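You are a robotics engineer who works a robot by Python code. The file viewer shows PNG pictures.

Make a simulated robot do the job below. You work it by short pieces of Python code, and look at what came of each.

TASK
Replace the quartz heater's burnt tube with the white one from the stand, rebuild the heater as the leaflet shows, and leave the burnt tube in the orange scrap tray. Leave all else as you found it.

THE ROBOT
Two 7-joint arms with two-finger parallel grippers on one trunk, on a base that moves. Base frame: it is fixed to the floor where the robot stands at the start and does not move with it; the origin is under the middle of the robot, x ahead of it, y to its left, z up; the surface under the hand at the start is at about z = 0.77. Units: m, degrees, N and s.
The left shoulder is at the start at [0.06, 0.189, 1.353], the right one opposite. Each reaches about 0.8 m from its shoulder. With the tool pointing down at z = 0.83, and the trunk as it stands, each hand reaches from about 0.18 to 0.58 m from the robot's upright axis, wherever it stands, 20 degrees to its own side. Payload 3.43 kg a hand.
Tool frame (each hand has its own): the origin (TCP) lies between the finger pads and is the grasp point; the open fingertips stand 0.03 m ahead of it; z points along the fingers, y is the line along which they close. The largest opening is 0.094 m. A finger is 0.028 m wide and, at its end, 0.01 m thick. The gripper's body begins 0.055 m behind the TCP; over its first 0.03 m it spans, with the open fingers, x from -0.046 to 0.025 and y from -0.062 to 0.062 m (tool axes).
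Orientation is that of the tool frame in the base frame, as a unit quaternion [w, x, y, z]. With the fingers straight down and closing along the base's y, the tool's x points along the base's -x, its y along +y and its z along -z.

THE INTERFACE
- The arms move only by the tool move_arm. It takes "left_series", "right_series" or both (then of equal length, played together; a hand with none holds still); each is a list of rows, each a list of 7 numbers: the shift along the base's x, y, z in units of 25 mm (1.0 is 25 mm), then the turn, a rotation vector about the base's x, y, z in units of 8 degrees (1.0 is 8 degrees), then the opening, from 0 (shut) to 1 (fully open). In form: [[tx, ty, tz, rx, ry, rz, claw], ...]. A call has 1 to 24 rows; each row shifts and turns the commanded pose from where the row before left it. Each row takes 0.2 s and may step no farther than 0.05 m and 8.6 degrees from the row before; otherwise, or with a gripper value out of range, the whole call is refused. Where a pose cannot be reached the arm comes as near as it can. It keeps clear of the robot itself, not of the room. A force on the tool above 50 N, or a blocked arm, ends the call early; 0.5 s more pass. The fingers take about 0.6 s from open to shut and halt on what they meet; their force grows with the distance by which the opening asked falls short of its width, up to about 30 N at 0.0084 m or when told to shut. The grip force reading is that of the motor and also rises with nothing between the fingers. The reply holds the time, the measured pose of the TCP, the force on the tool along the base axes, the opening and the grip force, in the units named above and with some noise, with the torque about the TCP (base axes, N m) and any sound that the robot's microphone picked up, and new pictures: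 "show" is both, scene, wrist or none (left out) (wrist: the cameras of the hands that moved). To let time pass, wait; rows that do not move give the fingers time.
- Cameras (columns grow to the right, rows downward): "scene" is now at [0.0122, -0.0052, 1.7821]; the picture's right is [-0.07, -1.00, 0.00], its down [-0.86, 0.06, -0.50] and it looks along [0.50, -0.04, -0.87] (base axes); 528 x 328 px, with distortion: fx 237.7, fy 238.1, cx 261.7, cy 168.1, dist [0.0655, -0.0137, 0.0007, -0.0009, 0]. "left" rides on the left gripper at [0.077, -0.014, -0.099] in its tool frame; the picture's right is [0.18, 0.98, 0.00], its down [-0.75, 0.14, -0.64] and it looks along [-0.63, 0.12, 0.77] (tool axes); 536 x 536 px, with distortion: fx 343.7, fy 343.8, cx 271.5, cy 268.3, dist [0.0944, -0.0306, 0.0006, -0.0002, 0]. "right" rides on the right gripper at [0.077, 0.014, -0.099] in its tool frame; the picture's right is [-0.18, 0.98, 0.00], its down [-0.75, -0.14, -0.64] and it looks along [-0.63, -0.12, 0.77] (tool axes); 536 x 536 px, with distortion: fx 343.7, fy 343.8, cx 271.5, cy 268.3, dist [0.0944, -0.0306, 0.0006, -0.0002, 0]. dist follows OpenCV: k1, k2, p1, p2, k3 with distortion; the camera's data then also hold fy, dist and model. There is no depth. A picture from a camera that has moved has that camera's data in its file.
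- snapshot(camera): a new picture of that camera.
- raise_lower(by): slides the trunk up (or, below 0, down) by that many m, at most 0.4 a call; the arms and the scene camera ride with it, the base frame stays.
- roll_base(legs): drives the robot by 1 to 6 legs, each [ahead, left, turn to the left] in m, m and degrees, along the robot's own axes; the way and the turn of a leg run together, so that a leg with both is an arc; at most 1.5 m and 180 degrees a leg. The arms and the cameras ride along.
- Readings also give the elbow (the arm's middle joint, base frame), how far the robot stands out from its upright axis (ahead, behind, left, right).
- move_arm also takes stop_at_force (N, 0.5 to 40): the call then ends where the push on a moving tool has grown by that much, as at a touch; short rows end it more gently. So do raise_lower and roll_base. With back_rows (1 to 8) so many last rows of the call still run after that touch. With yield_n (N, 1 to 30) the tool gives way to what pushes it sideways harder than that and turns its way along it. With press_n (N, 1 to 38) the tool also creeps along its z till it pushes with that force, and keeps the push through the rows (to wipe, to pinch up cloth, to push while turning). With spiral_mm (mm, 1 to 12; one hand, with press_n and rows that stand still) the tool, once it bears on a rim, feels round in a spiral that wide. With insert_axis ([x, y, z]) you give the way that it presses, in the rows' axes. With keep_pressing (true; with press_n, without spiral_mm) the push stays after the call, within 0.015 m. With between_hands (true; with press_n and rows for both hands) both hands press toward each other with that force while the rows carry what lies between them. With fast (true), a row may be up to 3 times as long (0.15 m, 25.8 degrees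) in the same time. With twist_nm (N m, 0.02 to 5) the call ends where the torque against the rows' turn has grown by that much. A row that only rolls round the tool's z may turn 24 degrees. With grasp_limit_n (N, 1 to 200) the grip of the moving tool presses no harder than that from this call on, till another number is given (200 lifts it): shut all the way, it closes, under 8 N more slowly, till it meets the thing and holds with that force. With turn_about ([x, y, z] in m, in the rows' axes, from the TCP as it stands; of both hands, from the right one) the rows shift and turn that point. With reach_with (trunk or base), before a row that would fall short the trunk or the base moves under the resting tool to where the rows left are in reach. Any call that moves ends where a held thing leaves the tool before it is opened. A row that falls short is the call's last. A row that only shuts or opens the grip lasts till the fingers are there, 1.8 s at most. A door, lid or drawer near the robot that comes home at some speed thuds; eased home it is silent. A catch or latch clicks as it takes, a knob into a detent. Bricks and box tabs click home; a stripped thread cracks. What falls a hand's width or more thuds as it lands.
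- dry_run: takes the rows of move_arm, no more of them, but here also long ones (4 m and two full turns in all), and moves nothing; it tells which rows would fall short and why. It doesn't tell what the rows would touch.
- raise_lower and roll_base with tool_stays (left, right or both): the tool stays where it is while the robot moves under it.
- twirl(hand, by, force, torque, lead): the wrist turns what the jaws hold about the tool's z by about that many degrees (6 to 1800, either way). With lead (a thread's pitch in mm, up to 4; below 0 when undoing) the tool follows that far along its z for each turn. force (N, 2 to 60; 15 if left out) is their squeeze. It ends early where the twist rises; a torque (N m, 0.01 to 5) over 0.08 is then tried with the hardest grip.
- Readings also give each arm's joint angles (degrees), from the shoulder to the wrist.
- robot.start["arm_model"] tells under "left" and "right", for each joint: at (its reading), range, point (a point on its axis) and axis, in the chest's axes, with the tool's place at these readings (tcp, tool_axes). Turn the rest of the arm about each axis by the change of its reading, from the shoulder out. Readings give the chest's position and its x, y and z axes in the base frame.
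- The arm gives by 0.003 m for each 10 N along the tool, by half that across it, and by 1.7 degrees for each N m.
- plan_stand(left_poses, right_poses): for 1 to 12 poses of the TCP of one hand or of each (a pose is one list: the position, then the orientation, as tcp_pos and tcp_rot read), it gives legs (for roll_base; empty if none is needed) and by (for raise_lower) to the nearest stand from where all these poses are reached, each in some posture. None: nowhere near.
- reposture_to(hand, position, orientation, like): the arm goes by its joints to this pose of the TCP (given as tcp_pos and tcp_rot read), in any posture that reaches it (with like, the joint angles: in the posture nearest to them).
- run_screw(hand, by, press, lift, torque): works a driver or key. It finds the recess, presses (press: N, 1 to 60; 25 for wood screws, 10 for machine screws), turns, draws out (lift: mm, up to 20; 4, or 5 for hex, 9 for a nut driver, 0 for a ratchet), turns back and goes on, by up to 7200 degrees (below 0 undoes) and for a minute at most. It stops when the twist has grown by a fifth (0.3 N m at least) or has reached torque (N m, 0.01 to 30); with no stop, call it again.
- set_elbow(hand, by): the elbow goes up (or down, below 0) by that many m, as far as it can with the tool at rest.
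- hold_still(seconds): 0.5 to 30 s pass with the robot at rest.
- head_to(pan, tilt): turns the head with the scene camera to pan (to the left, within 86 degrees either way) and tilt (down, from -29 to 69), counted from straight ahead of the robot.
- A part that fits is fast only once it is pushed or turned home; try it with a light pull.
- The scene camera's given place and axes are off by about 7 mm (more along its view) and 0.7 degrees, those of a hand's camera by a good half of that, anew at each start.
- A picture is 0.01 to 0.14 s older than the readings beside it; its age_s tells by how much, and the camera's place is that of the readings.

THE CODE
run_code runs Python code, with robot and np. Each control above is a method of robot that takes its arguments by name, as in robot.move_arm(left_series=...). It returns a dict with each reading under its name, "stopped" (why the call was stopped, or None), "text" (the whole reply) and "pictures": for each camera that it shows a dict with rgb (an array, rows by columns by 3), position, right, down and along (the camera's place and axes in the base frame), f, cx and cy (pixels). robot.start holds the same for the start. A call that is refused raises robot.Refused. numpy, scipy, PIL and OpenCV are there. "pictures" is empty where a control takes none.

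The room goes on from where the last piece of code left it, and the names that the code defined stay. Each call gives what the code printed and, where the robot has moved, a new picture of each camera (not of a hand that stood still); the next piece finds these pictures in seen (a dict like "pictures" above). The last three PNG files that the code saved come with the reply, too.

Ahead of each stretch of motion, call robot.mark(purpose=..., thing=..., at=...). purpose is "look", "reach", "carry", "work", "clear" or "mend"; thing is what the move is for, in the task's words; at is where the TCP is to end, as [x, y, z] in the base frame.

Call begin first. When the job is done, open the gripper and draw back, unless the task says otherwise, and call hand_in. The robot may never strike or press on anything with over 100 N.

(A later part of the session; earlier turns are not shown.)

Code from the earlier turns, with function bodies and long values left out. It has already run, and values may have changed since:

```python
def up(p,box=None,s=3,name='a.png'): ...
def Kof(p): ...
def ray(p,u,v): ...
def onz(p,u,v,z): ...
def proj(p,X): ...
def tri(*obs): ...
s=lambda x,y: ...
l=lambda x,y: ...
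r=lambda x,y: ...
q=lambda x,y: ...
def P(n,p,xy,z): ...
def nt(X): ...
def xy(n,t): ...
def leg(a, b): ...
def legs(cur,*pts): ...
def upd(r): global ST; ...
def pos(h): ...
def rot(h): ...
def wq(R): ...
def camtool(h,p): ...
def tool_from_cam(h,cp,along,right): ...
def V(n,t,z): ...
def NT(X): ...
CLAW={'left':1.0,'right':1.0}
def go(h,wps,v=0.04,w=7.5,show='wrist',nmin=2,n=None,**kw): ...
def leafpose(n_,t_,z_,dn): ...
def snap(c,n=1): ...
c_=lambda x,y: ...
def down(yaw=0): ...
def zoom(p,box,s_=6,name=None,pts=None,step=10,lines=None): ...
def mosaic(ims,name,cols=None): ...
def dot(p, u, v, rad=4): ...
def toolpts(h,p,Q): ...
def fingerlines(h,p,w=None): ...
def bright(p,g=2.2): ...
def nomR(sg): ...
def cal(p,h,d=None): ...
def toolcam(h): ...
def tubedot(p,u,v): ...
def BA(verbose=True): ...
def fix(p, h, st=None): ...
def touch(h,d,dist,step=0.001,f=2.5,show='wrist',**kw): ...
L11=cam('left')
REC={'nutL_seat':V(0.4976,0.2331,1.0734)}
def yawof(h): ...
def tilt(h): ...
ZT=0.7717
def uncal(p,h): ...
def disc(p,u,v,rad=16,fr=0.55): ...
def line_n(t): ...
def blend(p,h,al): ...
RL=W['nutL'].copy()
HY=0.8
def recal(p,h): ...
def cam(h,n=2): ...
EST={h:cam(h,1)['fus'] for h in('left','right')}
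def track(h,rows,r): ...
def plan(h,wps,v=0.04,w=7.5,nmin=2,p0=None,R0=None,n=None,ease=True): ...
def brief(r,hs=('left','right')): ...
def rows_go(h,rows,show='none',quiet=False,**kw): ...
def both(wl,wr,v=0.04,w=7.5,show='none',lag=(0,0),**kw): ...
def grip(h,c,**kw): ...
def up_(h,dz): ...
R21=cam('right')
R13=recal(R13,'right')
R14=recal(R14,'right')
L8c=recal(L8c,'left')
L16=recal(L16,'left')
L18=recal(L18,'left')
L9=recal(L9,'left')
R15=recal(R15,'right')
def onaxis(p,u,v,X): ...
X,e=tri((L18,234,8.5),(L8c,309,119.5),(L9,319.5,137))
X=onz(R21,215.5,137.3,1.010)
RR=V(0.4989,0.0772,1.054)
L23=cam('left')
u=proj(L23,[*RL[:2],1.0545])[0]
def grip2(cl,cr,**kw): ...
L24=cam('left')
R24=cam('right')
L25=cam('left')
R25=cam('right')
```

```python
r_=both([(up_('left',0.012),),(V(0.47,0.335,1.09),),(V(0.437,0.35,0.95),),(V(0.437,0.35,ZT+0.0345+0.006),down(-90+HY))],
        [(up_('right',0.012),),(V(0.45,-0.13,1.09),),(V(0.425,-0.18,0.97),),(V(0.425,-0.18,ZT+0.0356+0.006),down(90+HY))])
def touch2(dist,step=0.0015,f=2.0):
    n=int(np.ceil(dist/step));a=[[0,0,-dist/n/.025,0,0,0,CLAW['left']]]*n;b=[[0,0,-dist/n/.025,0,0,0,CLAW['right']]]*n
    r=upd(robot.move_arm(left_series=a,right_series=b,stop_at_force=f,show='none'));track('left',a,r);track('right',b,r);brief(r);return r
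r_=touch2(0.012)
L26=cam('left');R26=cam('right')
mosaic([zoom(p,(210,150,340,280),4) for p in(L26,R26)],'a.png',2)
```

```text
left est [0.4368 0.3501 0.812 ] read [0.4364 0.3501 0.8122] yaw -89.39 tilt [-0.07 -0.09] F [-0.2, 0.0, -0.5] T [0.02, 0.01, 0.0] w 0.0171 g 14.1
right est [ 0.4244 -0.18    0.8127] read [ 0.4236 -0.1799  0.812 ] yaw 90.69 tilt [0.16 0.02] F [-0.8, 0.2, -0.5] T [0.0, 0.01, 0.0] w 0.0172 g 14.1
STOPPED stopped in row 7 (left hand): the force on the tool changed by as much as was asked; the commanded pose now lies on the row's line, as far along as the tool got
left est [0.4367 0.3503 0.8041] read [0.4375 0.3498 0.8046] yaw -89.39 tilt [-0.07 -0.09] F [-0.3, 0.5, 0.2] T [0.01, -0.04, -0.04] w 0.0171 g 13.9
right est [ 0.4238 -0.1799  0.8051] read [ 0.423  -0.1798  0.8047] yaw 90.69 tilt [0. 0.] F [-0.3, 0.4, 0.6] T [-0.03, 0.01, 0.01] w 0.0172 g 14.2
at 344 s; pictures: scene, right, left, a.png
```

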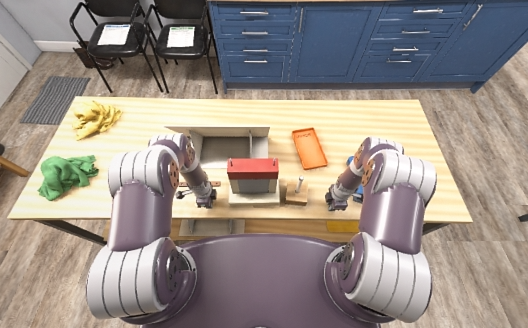

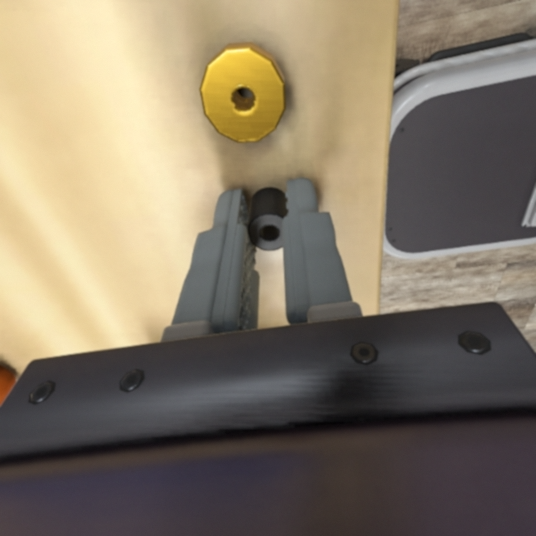

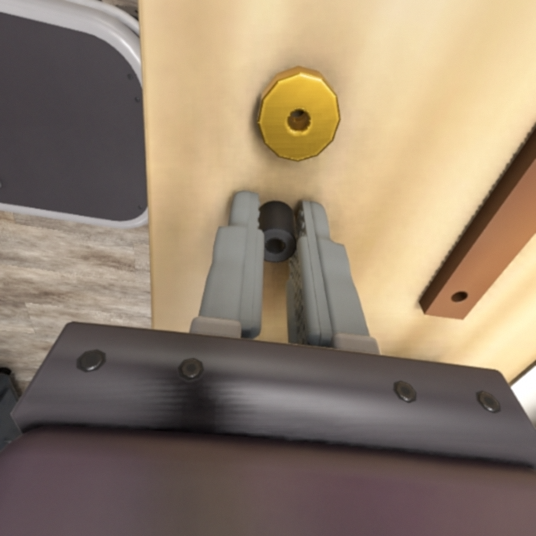

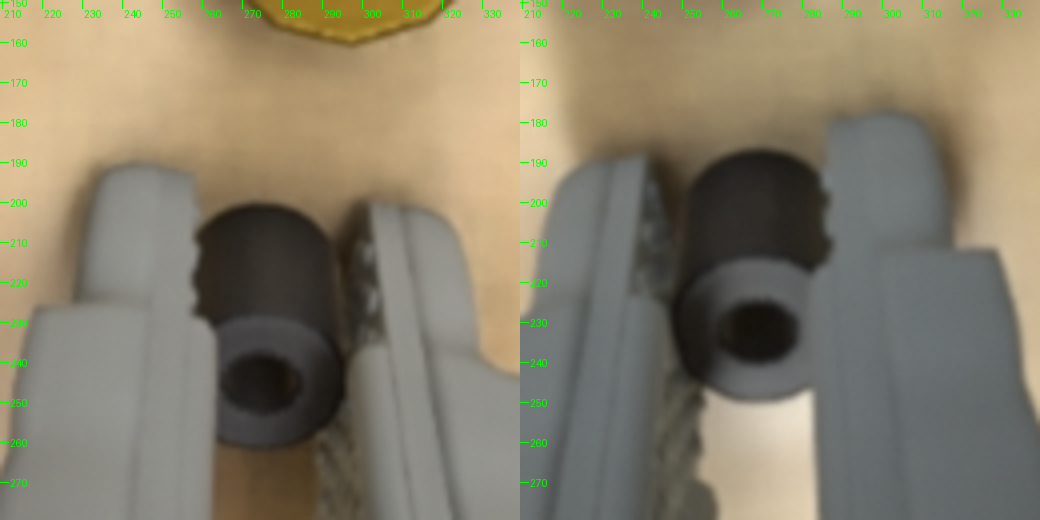

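```python
REC['spL_tab']=(EST['left'].copy(),rot('left'));REC['spR_tab']=(EST['right'].copy(),rot('right'))
robot.mark(purpose='clear',thing='spacers',at=V(0.437,0.35,0.87).tolist())
r_=grip2(0.34,0.34);L27=cam('left');R27=cam('right')
robot.mark(purpose='reach',thing='red cover',at=V(line_n(.132),0.132,1.023).tolist())
r_=both([(up_('left',0.06),),(V(0.46,0.35,1.03),),(V(0.497,0.315,1.10),down(-90+HY),0.34)],
        [(up_('right',0.06),),(V(0.44,-0.16,1.03),None,0.4),(V(0.48,0.0,1.125),None,0.65),(V(line_n(.132),0.115,1.12),None,0.8),(V(line_n(.132),0.132,1.075),down(90+HY),0.8)])
L28=cam('left');R28=cam('right')
zoom(R28,(130,0,420,340),3.5,'a.png',pts=proj(R28,[RL,RR]),step=20)
mosaic([zoom(p,(210,150,340,280),4) for p in(L27,R27)],'b.png',2)
```

```text
left est [0.4365 0.3503 0.8043] read [0.4374 0.3496 0.8049] yaw -89.39 tilt [-0.23 -0.1 ] F [-0.01, 0.41, 0.15] T [0.03, -0.01, 0.0] w 0.0322 g 0.1
right est [ 0.4235 -0.1796  0.8052] read [ 0.4231 -0.1791  0.8052] yaw 90.69 tilt [0. 0.] F [0.2, 0.25, 0.16] T [-0.03, 0.0, -0.02] w 0.032 g 0.1
left est [0.497  0.3155 1.0995] read [0.4979 0.3159 1.0988] yaw -89.39 tilt [-0.07 -0.09] F [-1.4, 0.3, -0.1] T [-0.03, 0.02, 0.01] w 0.0322 g 0.1
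right est [0.4984 0.1326 1.0745] read [0.4983 0.1328 1.0741] yaw 90.86 tilt [0.13 0.34] F [0.5, 0.2, 0.3] T [-0.03, 0.02, 0.01] w 0.0751 g 0.1
at 349 s; pictures: scene, right, left, a.png, b.png
```

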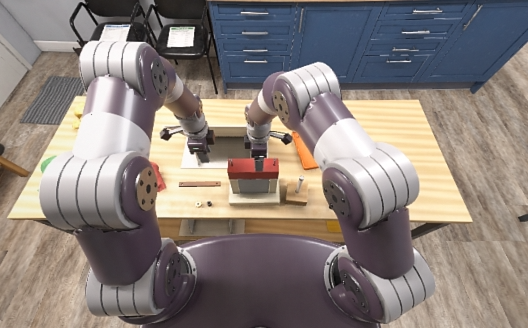

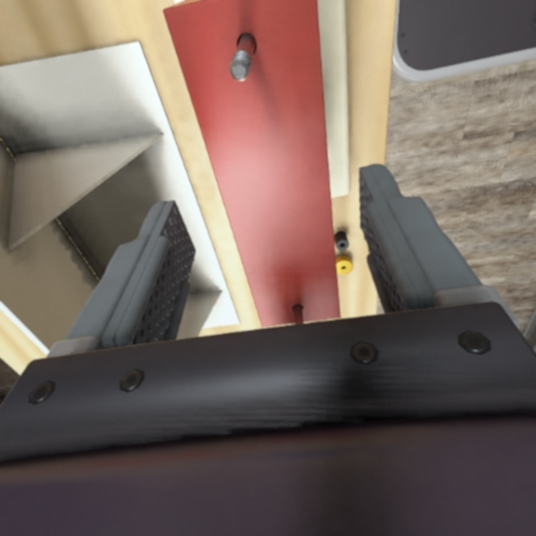

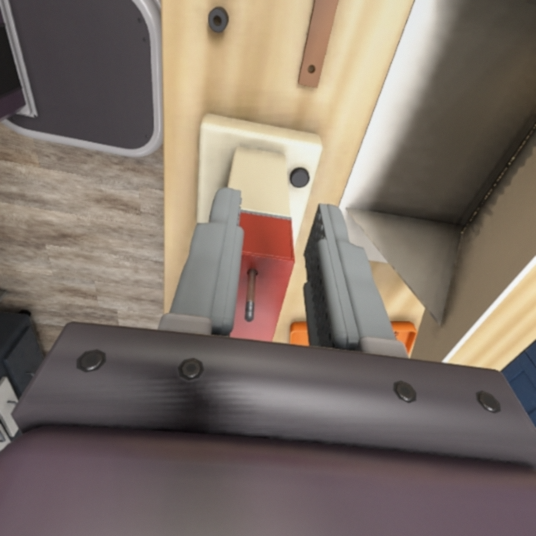

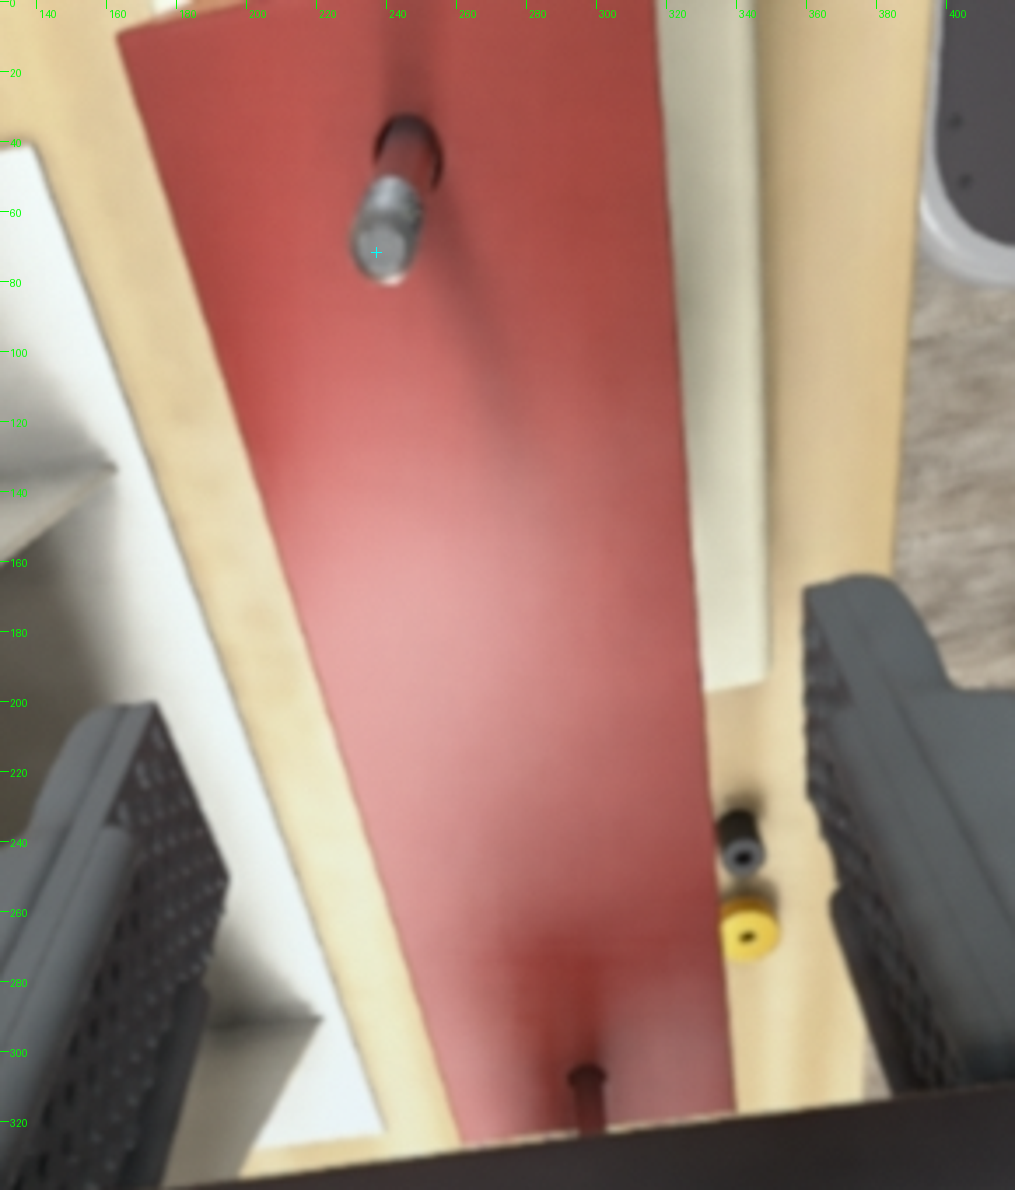

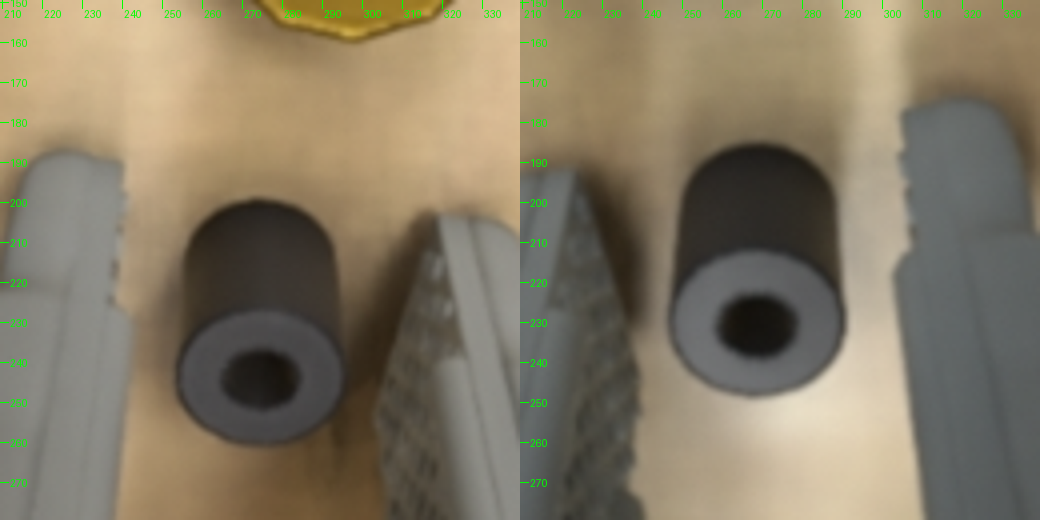

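```python
print([NT(onz(R28,*uv,1.011))[:2] for uv in[(162.5,9.5),(261.5,326),(316.8,3),(339.8,317)]])
print(NT(onz(R28,238.3,70.5,1.054)),NT(onz(R28,246,44,1.011)),NT(onz(R28,297.3,307,1.011)))
r_=go('right',[(V(line_n(.132),0.132,1.023),down(90+HY),0.74)],v=0.02)
r_=grip('right',0.0,grasp_limit_n=30)
R29=cam('right');REC['cover_seat']=(EST['right'].copy(),rot('right'))
robot.mark(purpose='carry',thing='red cover',at=V(0.535,-0.198,ZT+0.068).tolist())
r_=go('right',[(up_('right',0.047),)],v=0.008,stop_at_force=10)
R30=cam('right');L30=cam('left');REC['cover_up']=(EST['right'].copy(),rot('right'))
mosaic([zoom(p,(160,0,330,140),4,step=20) for p in(R29,R30)],'a.png',2)
```

```text
[array([0.5263, 0.0617]), array([0.5241, 0.2439]), array([0.4702, 0.0691]), array([0.4683, 0.2436])]
[0.4985 0.077  1.054 ] [0.4984 0.0766 1.011 ] [0.4963 0.2287 1.011 ]
right est [0.4988 0.1323 1.0232] read [0.4989 0.1329 1.0236] yaw 90.77 tilt [-0.13 -0.34] F [0.7, 0.0, 0.1] T [0.01, 0.02, -0.02] w 0.0701 g 0.1
right est [0.4986 0.1324 1.0236] read [0.498  0.1323 1.0242] yaw 90.93 tilt [-0.13 -0.34] F [-0.47, 0.04, 0.89] T [-0.12, 0.14, 0.01] w 0.0575 g 30.5
right est [0.4984 0.1315 1.0703] read [0.4977 0.1303 1.0693] yaw 90.86 tilt [ 0.02 -0.16] F [-0.1, -0.4, -2.1] T [-0.04, 0.03, -0.01] w 0.0575 g 29.9
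at 354 s; pictures: scene, right, a.png
```

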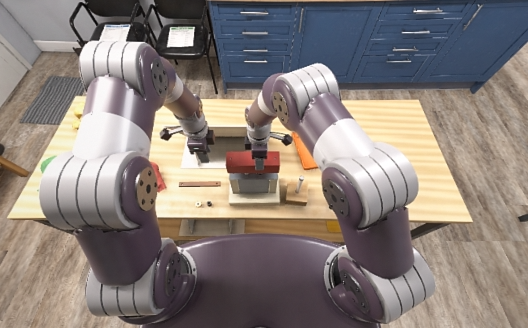

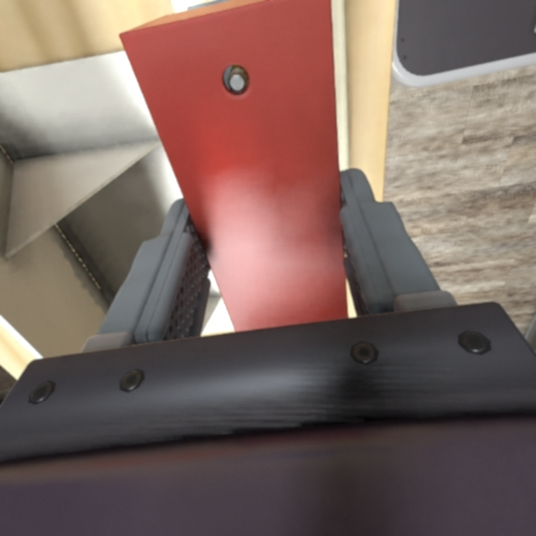

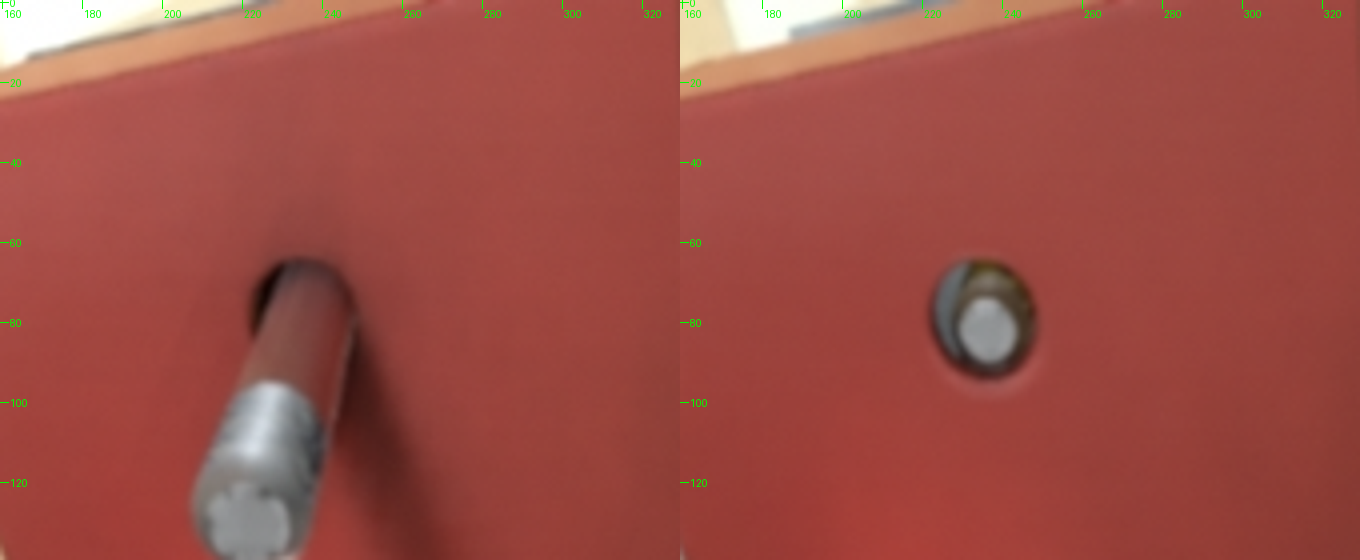

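```python
r_=go('right',[(up_('right',0.068),)],v=0.017)
L31=cam('left');S31=snap('scene',2)
r_=both([(V(0.497,0.25,1.11),),(V(0.498,0.165,1.10),down(-90+HY),0.34)],
        [(V(0.505,0.05,1.145),),(V(0.53,-0.17,1.10),),(V(0.538,-0.198,1.02),),(V(0.538,-0.198,ZT+0.0690+0.008),down(90+HY))],lag=(6,0),v=0.035)
r_=touch('right',[0,0,-1],0.015,step=0.0015,f=3.0)
L32=cam('left');R32=cam('right');REC['cover_tab']=(EST['right'].copy(),rot('right'))
zoom(L32,(180,0,400,340),3.5,'a.png',pts=proj(L32,[RL,RR]),step=20)
zoom(L31,(200,170,340,340),6,'b.png',step=20)
```

```text
right est [0.4985 0.1317 1.1388] read [0.4977 0.1311 1.1391] yaw 90.77 tilt [ 0.02 -0.16] F [-0.6, 0.1, -1.8] T [-0.06, -0.01, -0.04] w 0.0575 g 29.5
left est [0.4983 0.1649 1.0997] read [0.4994 0.164  1.0994] yaw -89.39 tilt [0.31 0.19] F [-0.9, 0.1, -0.1] T [0.02, 0.0, -0.02] w 0.0322 g 0.1
right est [ 0.5373 -0.199   0.8484] read [ 0.5359 -0.2004  0.8483] yaw 90.86 tilt [ 0.02 -0.16] F [0.8, -1.1, -0.7] T [-0.07, 0.01, 0.0] w 0.0575 g 29.4
STOPPED stopped in row 8 (right hand): the force on the tool changed by as much as was asked; the commanded pose now lies on the row's line, as far along as the tool got
right est [ 0.5376 -0.1987  0.8404] read [ 0.5376 -0.1987  0.8401] yaw 90.77 tilt [ 0.02 -0.16] F [-0.5, -0.7, -0.9] T [-0.07, 0.08, 0.0] w 0.0575 g 29.5
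at 362 s; pictures: scene, right, left, a.png, b.png
```

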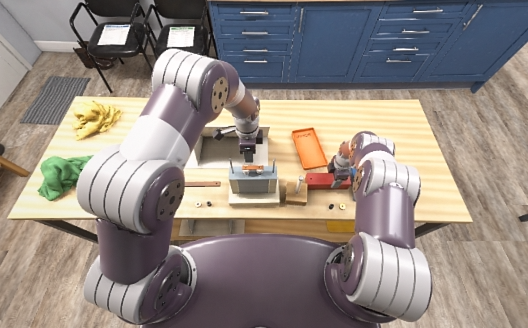

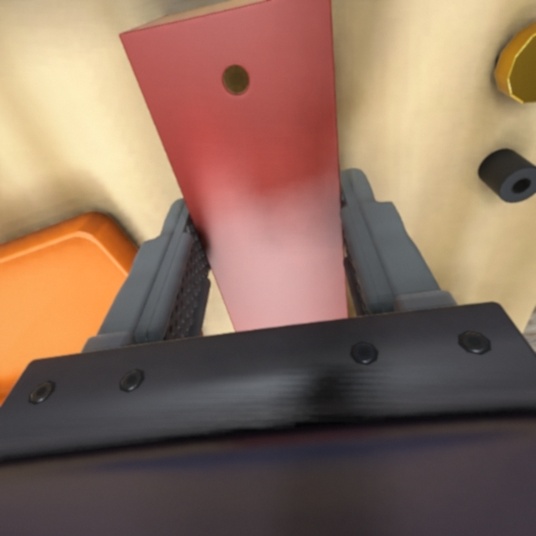

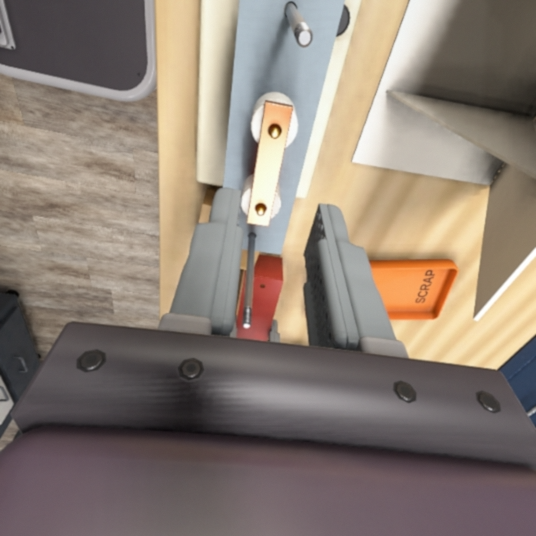

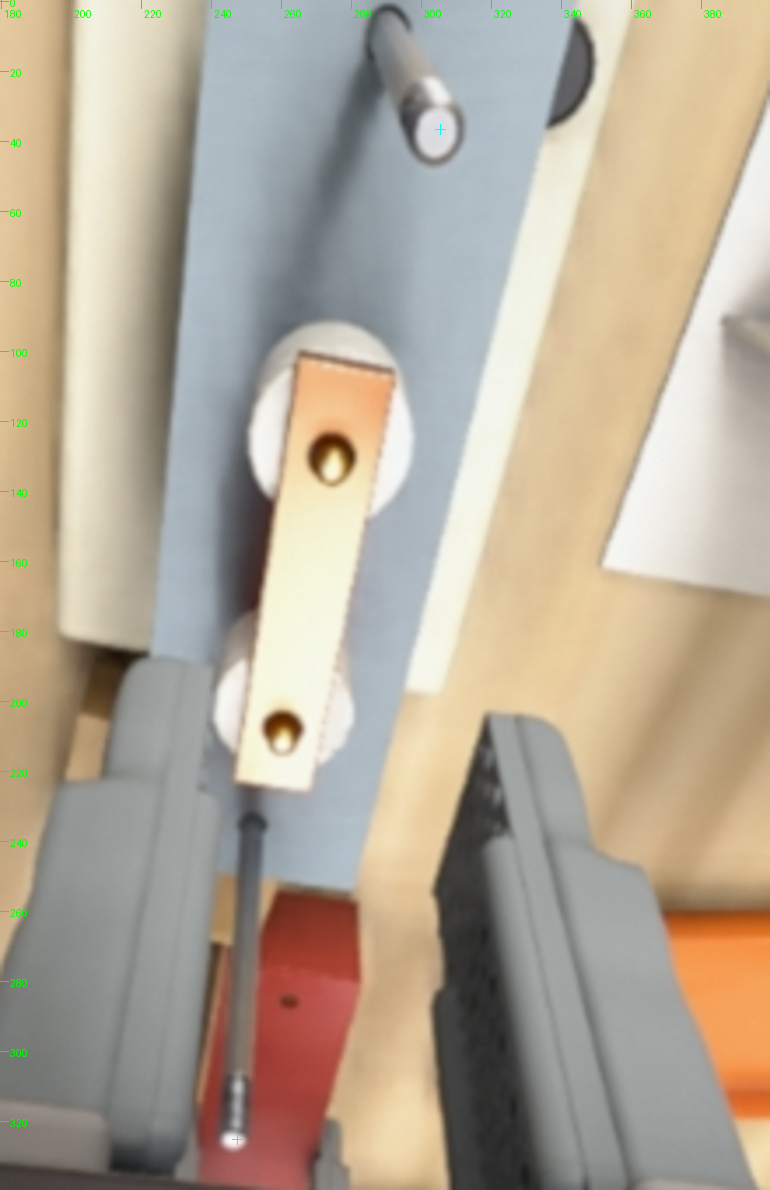

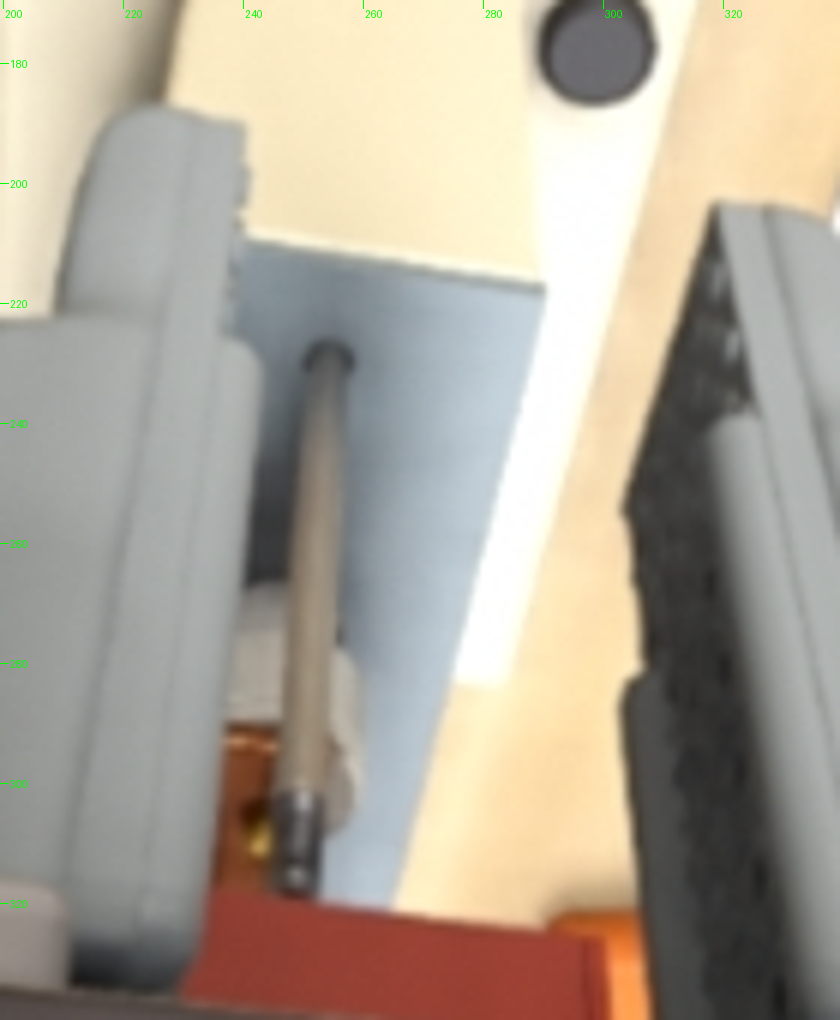

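```python
mosaic([zoom(L32,(240,85,310,155),9,step=5),zoom(L32,(228,165,298,235),9,step=5)],'a.png')
for z in(0.985,0.99,0.995,1.0):
    a=NT(onz(L32,274.3,129.8,z));b=NT(onz(L32,260.2,208,z))
    c=[NT(onz(L32,*uv,z))[:2] for uv in[(264.5,101.2),(292.5,106.7),(246.5,222.3),(268.3,225.8)]]
    print(z,a[:2],b[:2],'mid',(a+b)[1]/2,'sp',a[1]-b[1],c)
print('plate',NT(onaxis(L32,251.6,234.5,RR)),NT(onaxis(L31,254.3,229,RL)))
print('link edge',NT(tri((L32,292.5,106.7),(L31,247,293.5))[0]))
up(snap('scene',2),(215,145,295,215),12,'b.png')
```

```text
0.985 [0.4976 0.178 ] [0.4981 0.1236] mid 0.15080345941184933 sp 0.05432072217323568 [array([0.489 , 0.1922]), array([0.5054, 0.1924]), array([0.4903, 0.11  ]), array([0.5066, 0.11  ])]
0.99 [0.4972 0.1796] [0.4977 0.1265] mid 0.1530533389051978 sp 0.05305941025587771 [array([0.4888, 0.1935]), array([0.5049, 0.1937]), array([0.49  , 0.1132]), array([0.506 , 0.1132])]
0.995 [0.4968 0.1812] [0.4973 0.1294] mid 0.15530321839854627 sp 0.05179809833851978 [array([0.4886, 0.1948]), array([0.5043, 0.195 ]), array([0.4898, 0.1164]), array([0.5054, 0.1164])]
1.0 [0.4964 0.1828] [0.4969 0.1323] mid 0.15755309789189473 sp 0.05053678642116183 [array([0.4884, 0.1961]), array([0.5037, 0.1963]), array([0.4896, 0.1196]), array([0.5048, 0.1196])]
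plate [0.4979 0.0771 0.9515] [0.4965 0.2326 0.9507]
link edge [0.5013 0.1945 0.9923]
at 362 s; pictures: a.png, b.png
```

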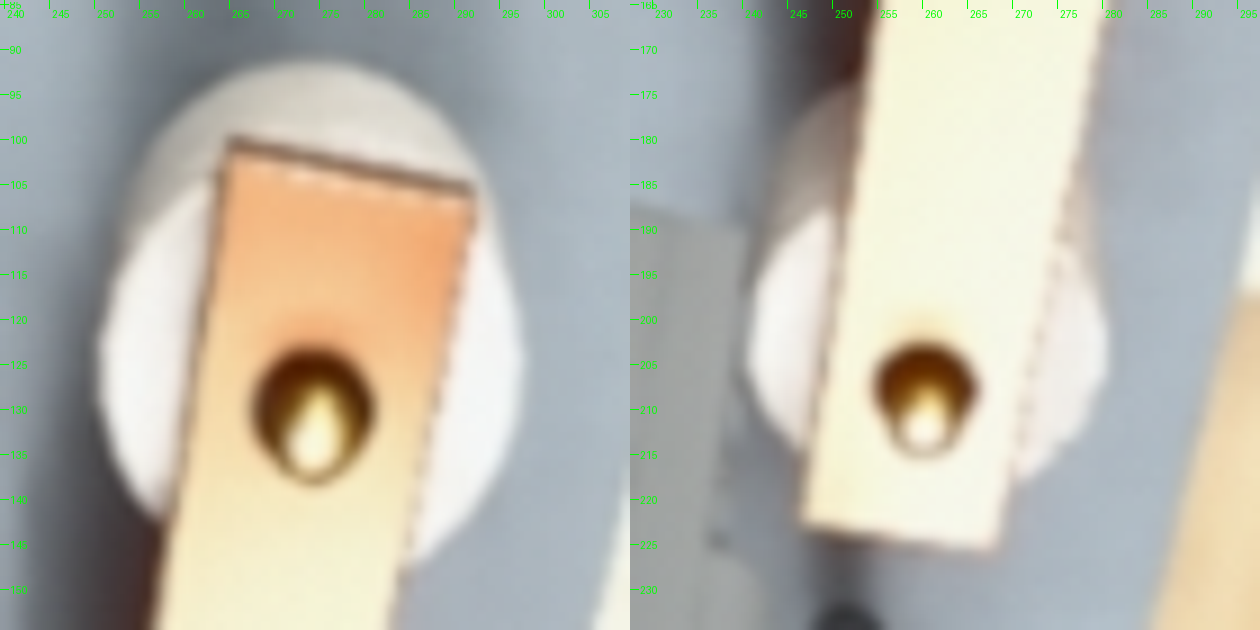

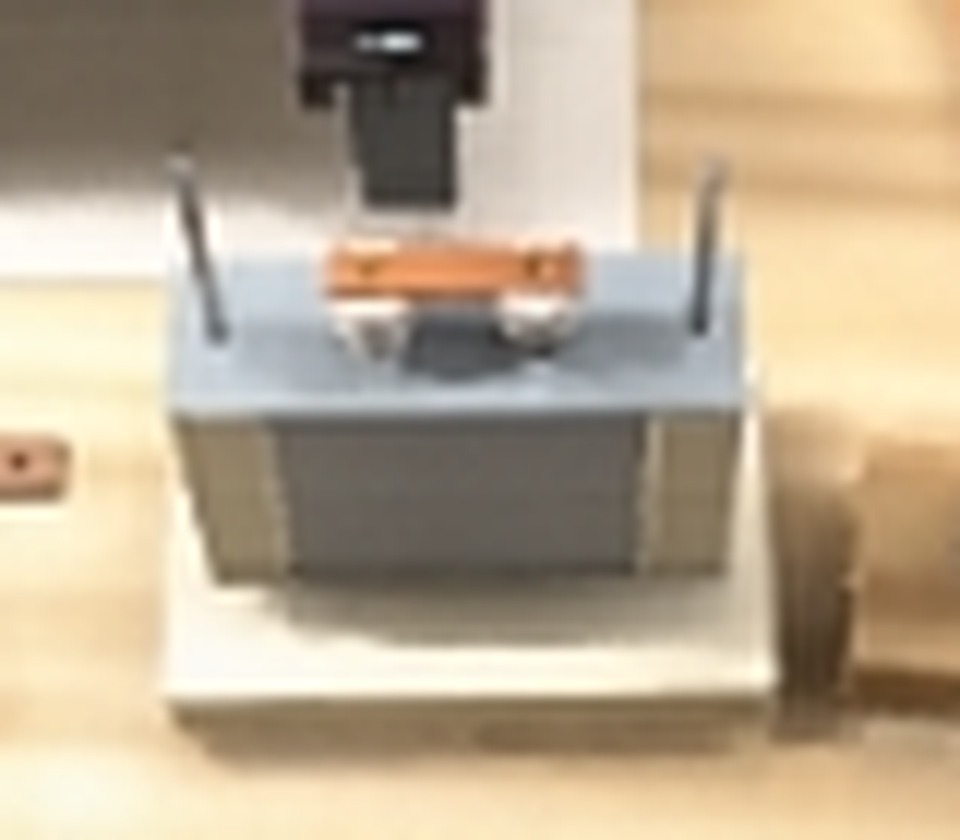

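```python
robot.mark(purpose='clear',thing='red cover',at=V(0.538,-0.198,0.90).tolist())
r_=grip('right',0.76,quiet=True);R33=cam('right')
robot.mark(purpose='reach',thing='copper link',at=V(0.4974,0.155,1.018).tolist())
r_=both([(V(0.4974,0.155,1.06),),(V(0.4974,0.155,1.031),down(-90+HY),0.36)],[(up_('right',0.05),),(V(0.53,-0.17,1.03),None,0.65),(V(0.498,-0.01,1.10),down(90+HY),0.55)])
L34=cam('left');R34=cam('right')
zoom(L34,(200,110,360,310),6,'a.png',step=10)
zoom(R34,(220,200,350,330),8,'b.png',step=10)
```

```text
left est [0.4979 0.155  1.0307] read [0.4985 0.1549 1.0299] yaw -89.31 tilt [ 0.18 -0.15] F [0.8, -0.1, -0.7] T [0.0, 0.02, 0.01] w 0.0334 g 0.0
right est [ 0.4979 -0.01    1.0999] read [ 0.4973 -0.0101  1.0999] yaw 90.77 tilt [0.15 0.18] F [-0.2, -0.5, -0.5] T [0.01, 0.01, -0.02] w 0.0524 g 0.0
at 365 s; pictures: scene, right, left, a.png, b.png
```

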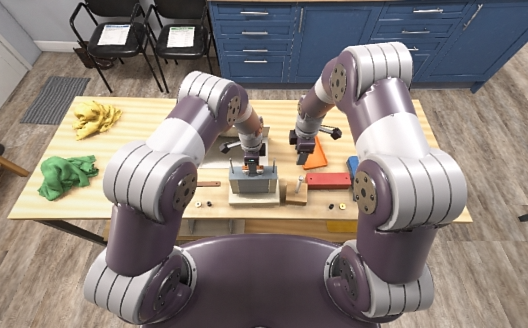

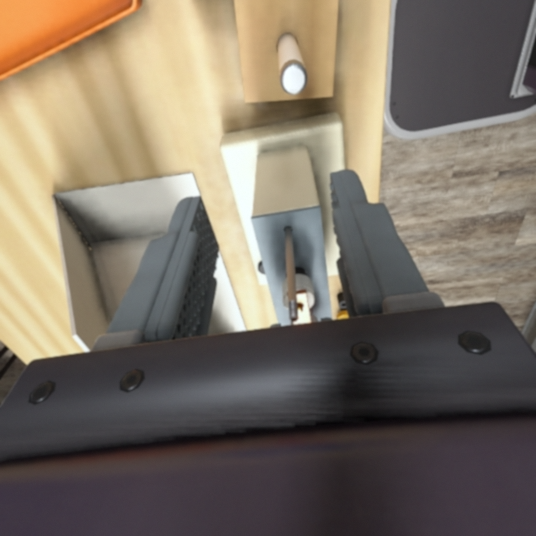

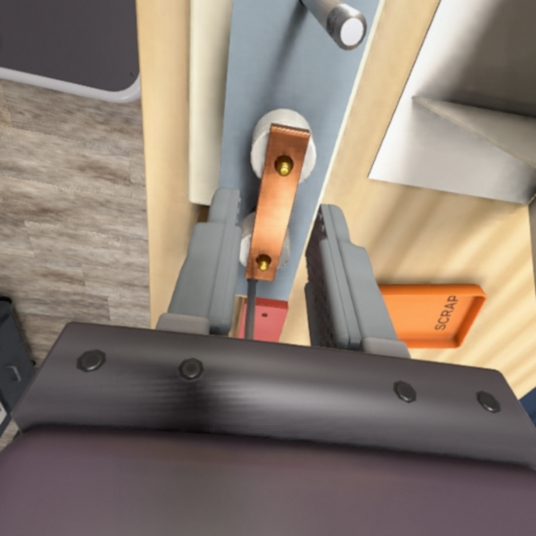

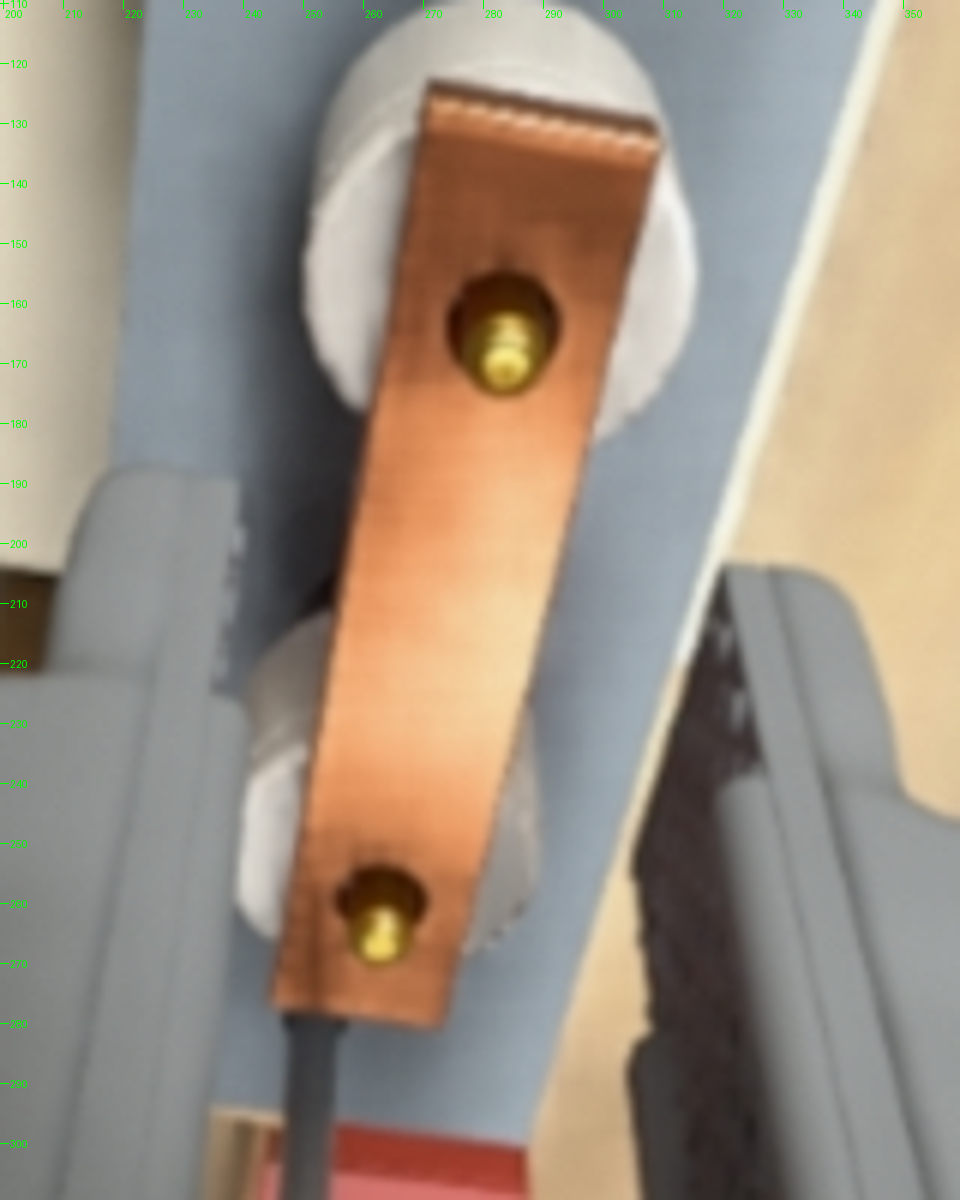

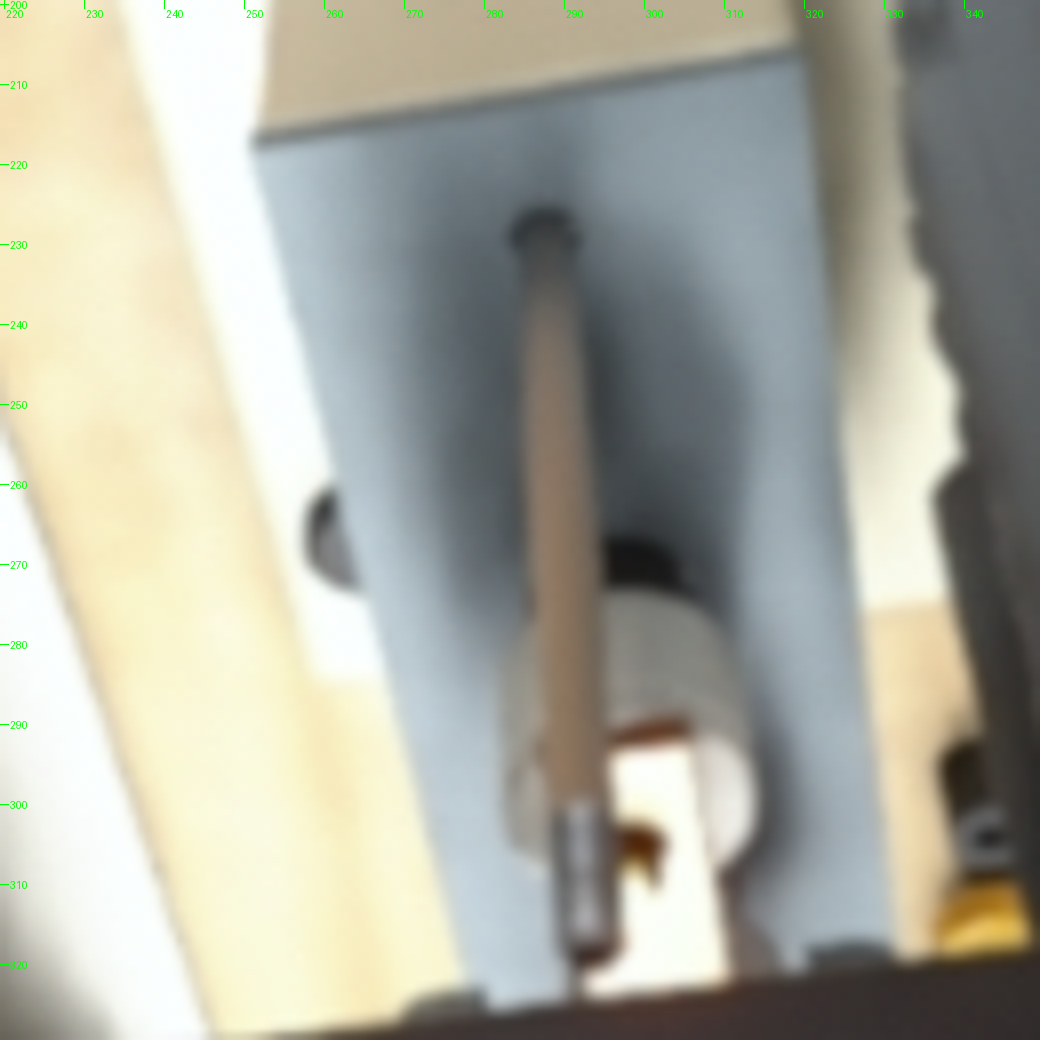

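```python
for nm,o in [('holeL',[(L32,274.3,129.8),(L34,283.3,163.8)]),('holeR',[(L32,260.2,208),(L34,263,259.8),(R34,298,305)]),('cornerRnear',[(L32,246.5,222.3),(L34,244.3,277.3),(R34,305.8,291.8)]),('pinR',[(L32,260,212.5),(L34,262.5,266),(R34,299.3,308.5)])]:
    X,e=tri(*o);print(nm,NT(X),e)
for z in(0.993,0.994,0.995): print(z,NT(onz(L34,283.3,163.8,z)),NT(onz(L34,263,259.8,z)))
X=onz(L34,270,125.5,0.994);print('link bottom',NT(onaxis(L34,270.8,122.2,X)))
X=onz(R34,305.8,291.8,0.994);print('link bottom',NT(onaxis(R34,305.3,288.7,X)))
mosaic([zoom(bright(R15,1.5),(90,45,260,175),5,step=20),zoom(bright(L11,1.5),(260,0,430,130),5,step=20)],'a.png',1)
```

```text
holeL [0.4966 0.1821 0.9977] [0.0, 0.0]
holeR [0.4976 0.1284 0.9934] [0.0002, 0.0001, 0.0]
cornerRnear [0.4897 0.1145 0.9928] [0.0005, 0.0005, 0.0004]
pinR [0.4973 0.1279 0.9981] [0.0003, 0.0003, 0.0005]
0.993 [0.4971 0.1801 0.993 ] [0.4977 0.1279 0.993 ]
0.994 [0.497  0.1805 0.994 ] [0.4976 0.1287 0.994 ]
0.995 [0.4968 0.1809 0.995 ] [0.4975 0.1295 0.995 ]
link bottom [0.489  0.1943 0.9903]
link bottom [0.4894 0.1132 0.9903]
at 365 s; pictures: a.png
```

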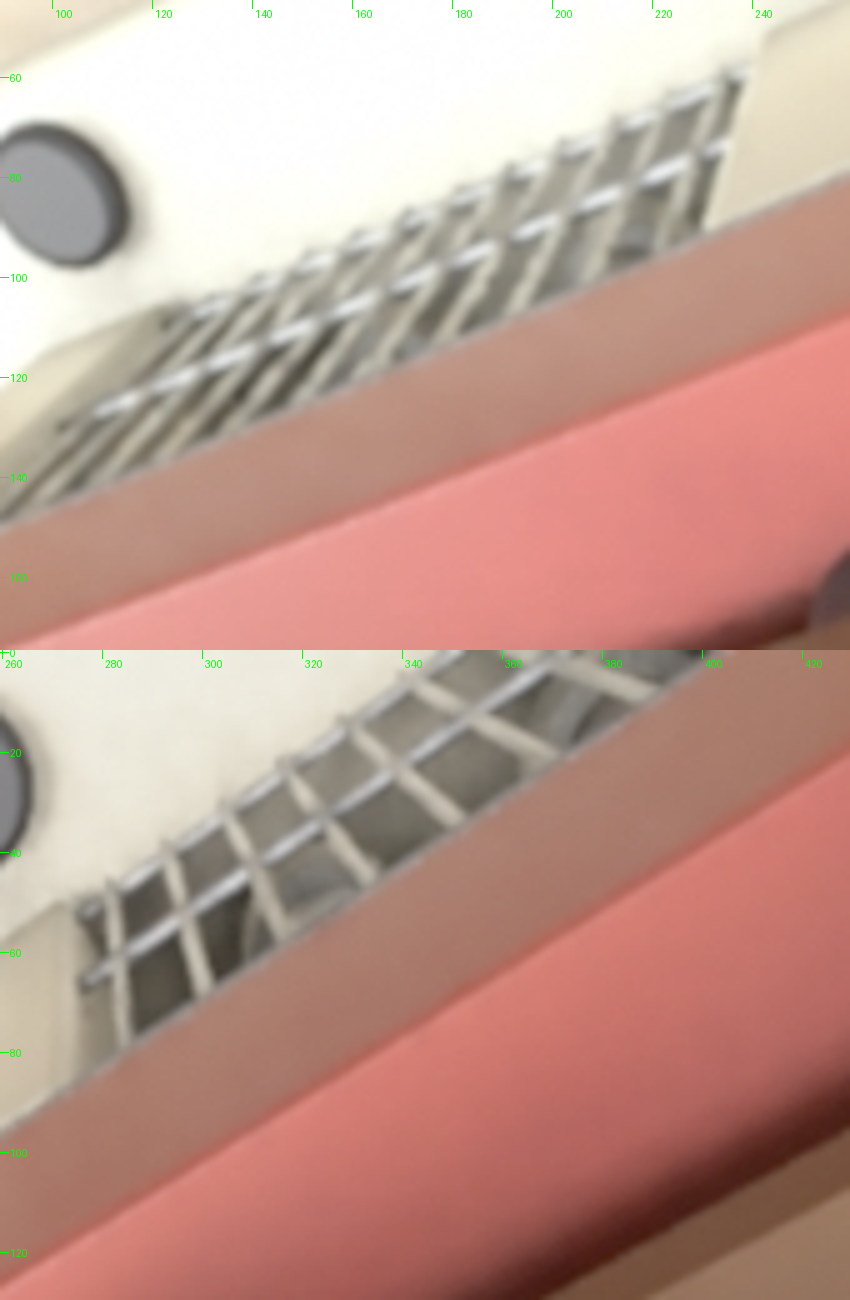

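```python
r_=go('left',[(V(0.4973,0.1544,1.0178),down(-90+0.7),0.33)],v=0.006)
L35=cam('left')
r_=grip('left',0.0,grasp_limit_n=15)
L36=cam('left');REC['link_seat']=(EST['left'].copy(),rot('left'))
robot.mark(purpose='carry',thing='copper link',at=V(0.497,0.33,1.10).tolist())
r_=go('left',[(up_('left',0.016),)],v=0.005,stop_at_force=6)
L37=cam('left');REC['link_up']=(EST['left'].copy(),rot('left'))
mosaic([zoom(p,(225,110,335,310),4,step=20) for p in(L35,L36,L37)],'a.png')
```

```text
left est [0.4975 0.1548 1.0181] read [0.4978 0.1551 1.0183] yaw -89.31 tilt [ 0.09 -0.07] F [-0.4, 0.0, -0.6] T [-0.03, 0.0, 0.0] w 0.0315 g 0.0
left est [0.4975 0.1549 1.0184] read [0.4977 0.155  1.0187] yaw -89.39 tilt [-0.07 -0.09] F [0.02, -0.12, 0.92] T [-0.01, 0.0, -0.02] w 0.0152 g 14.3
left est [0.4968 0.1549 1.0343] read [0.4963 0.1541 1.0341] yaw -89.39 tilt [-0.16 -0.02] F [-0.7, 0.1, -0.6] T [0.03, 0.0, 0.01] w 0.0152 g 14.7
at 371 s; pictures: scene, left, a.png
```

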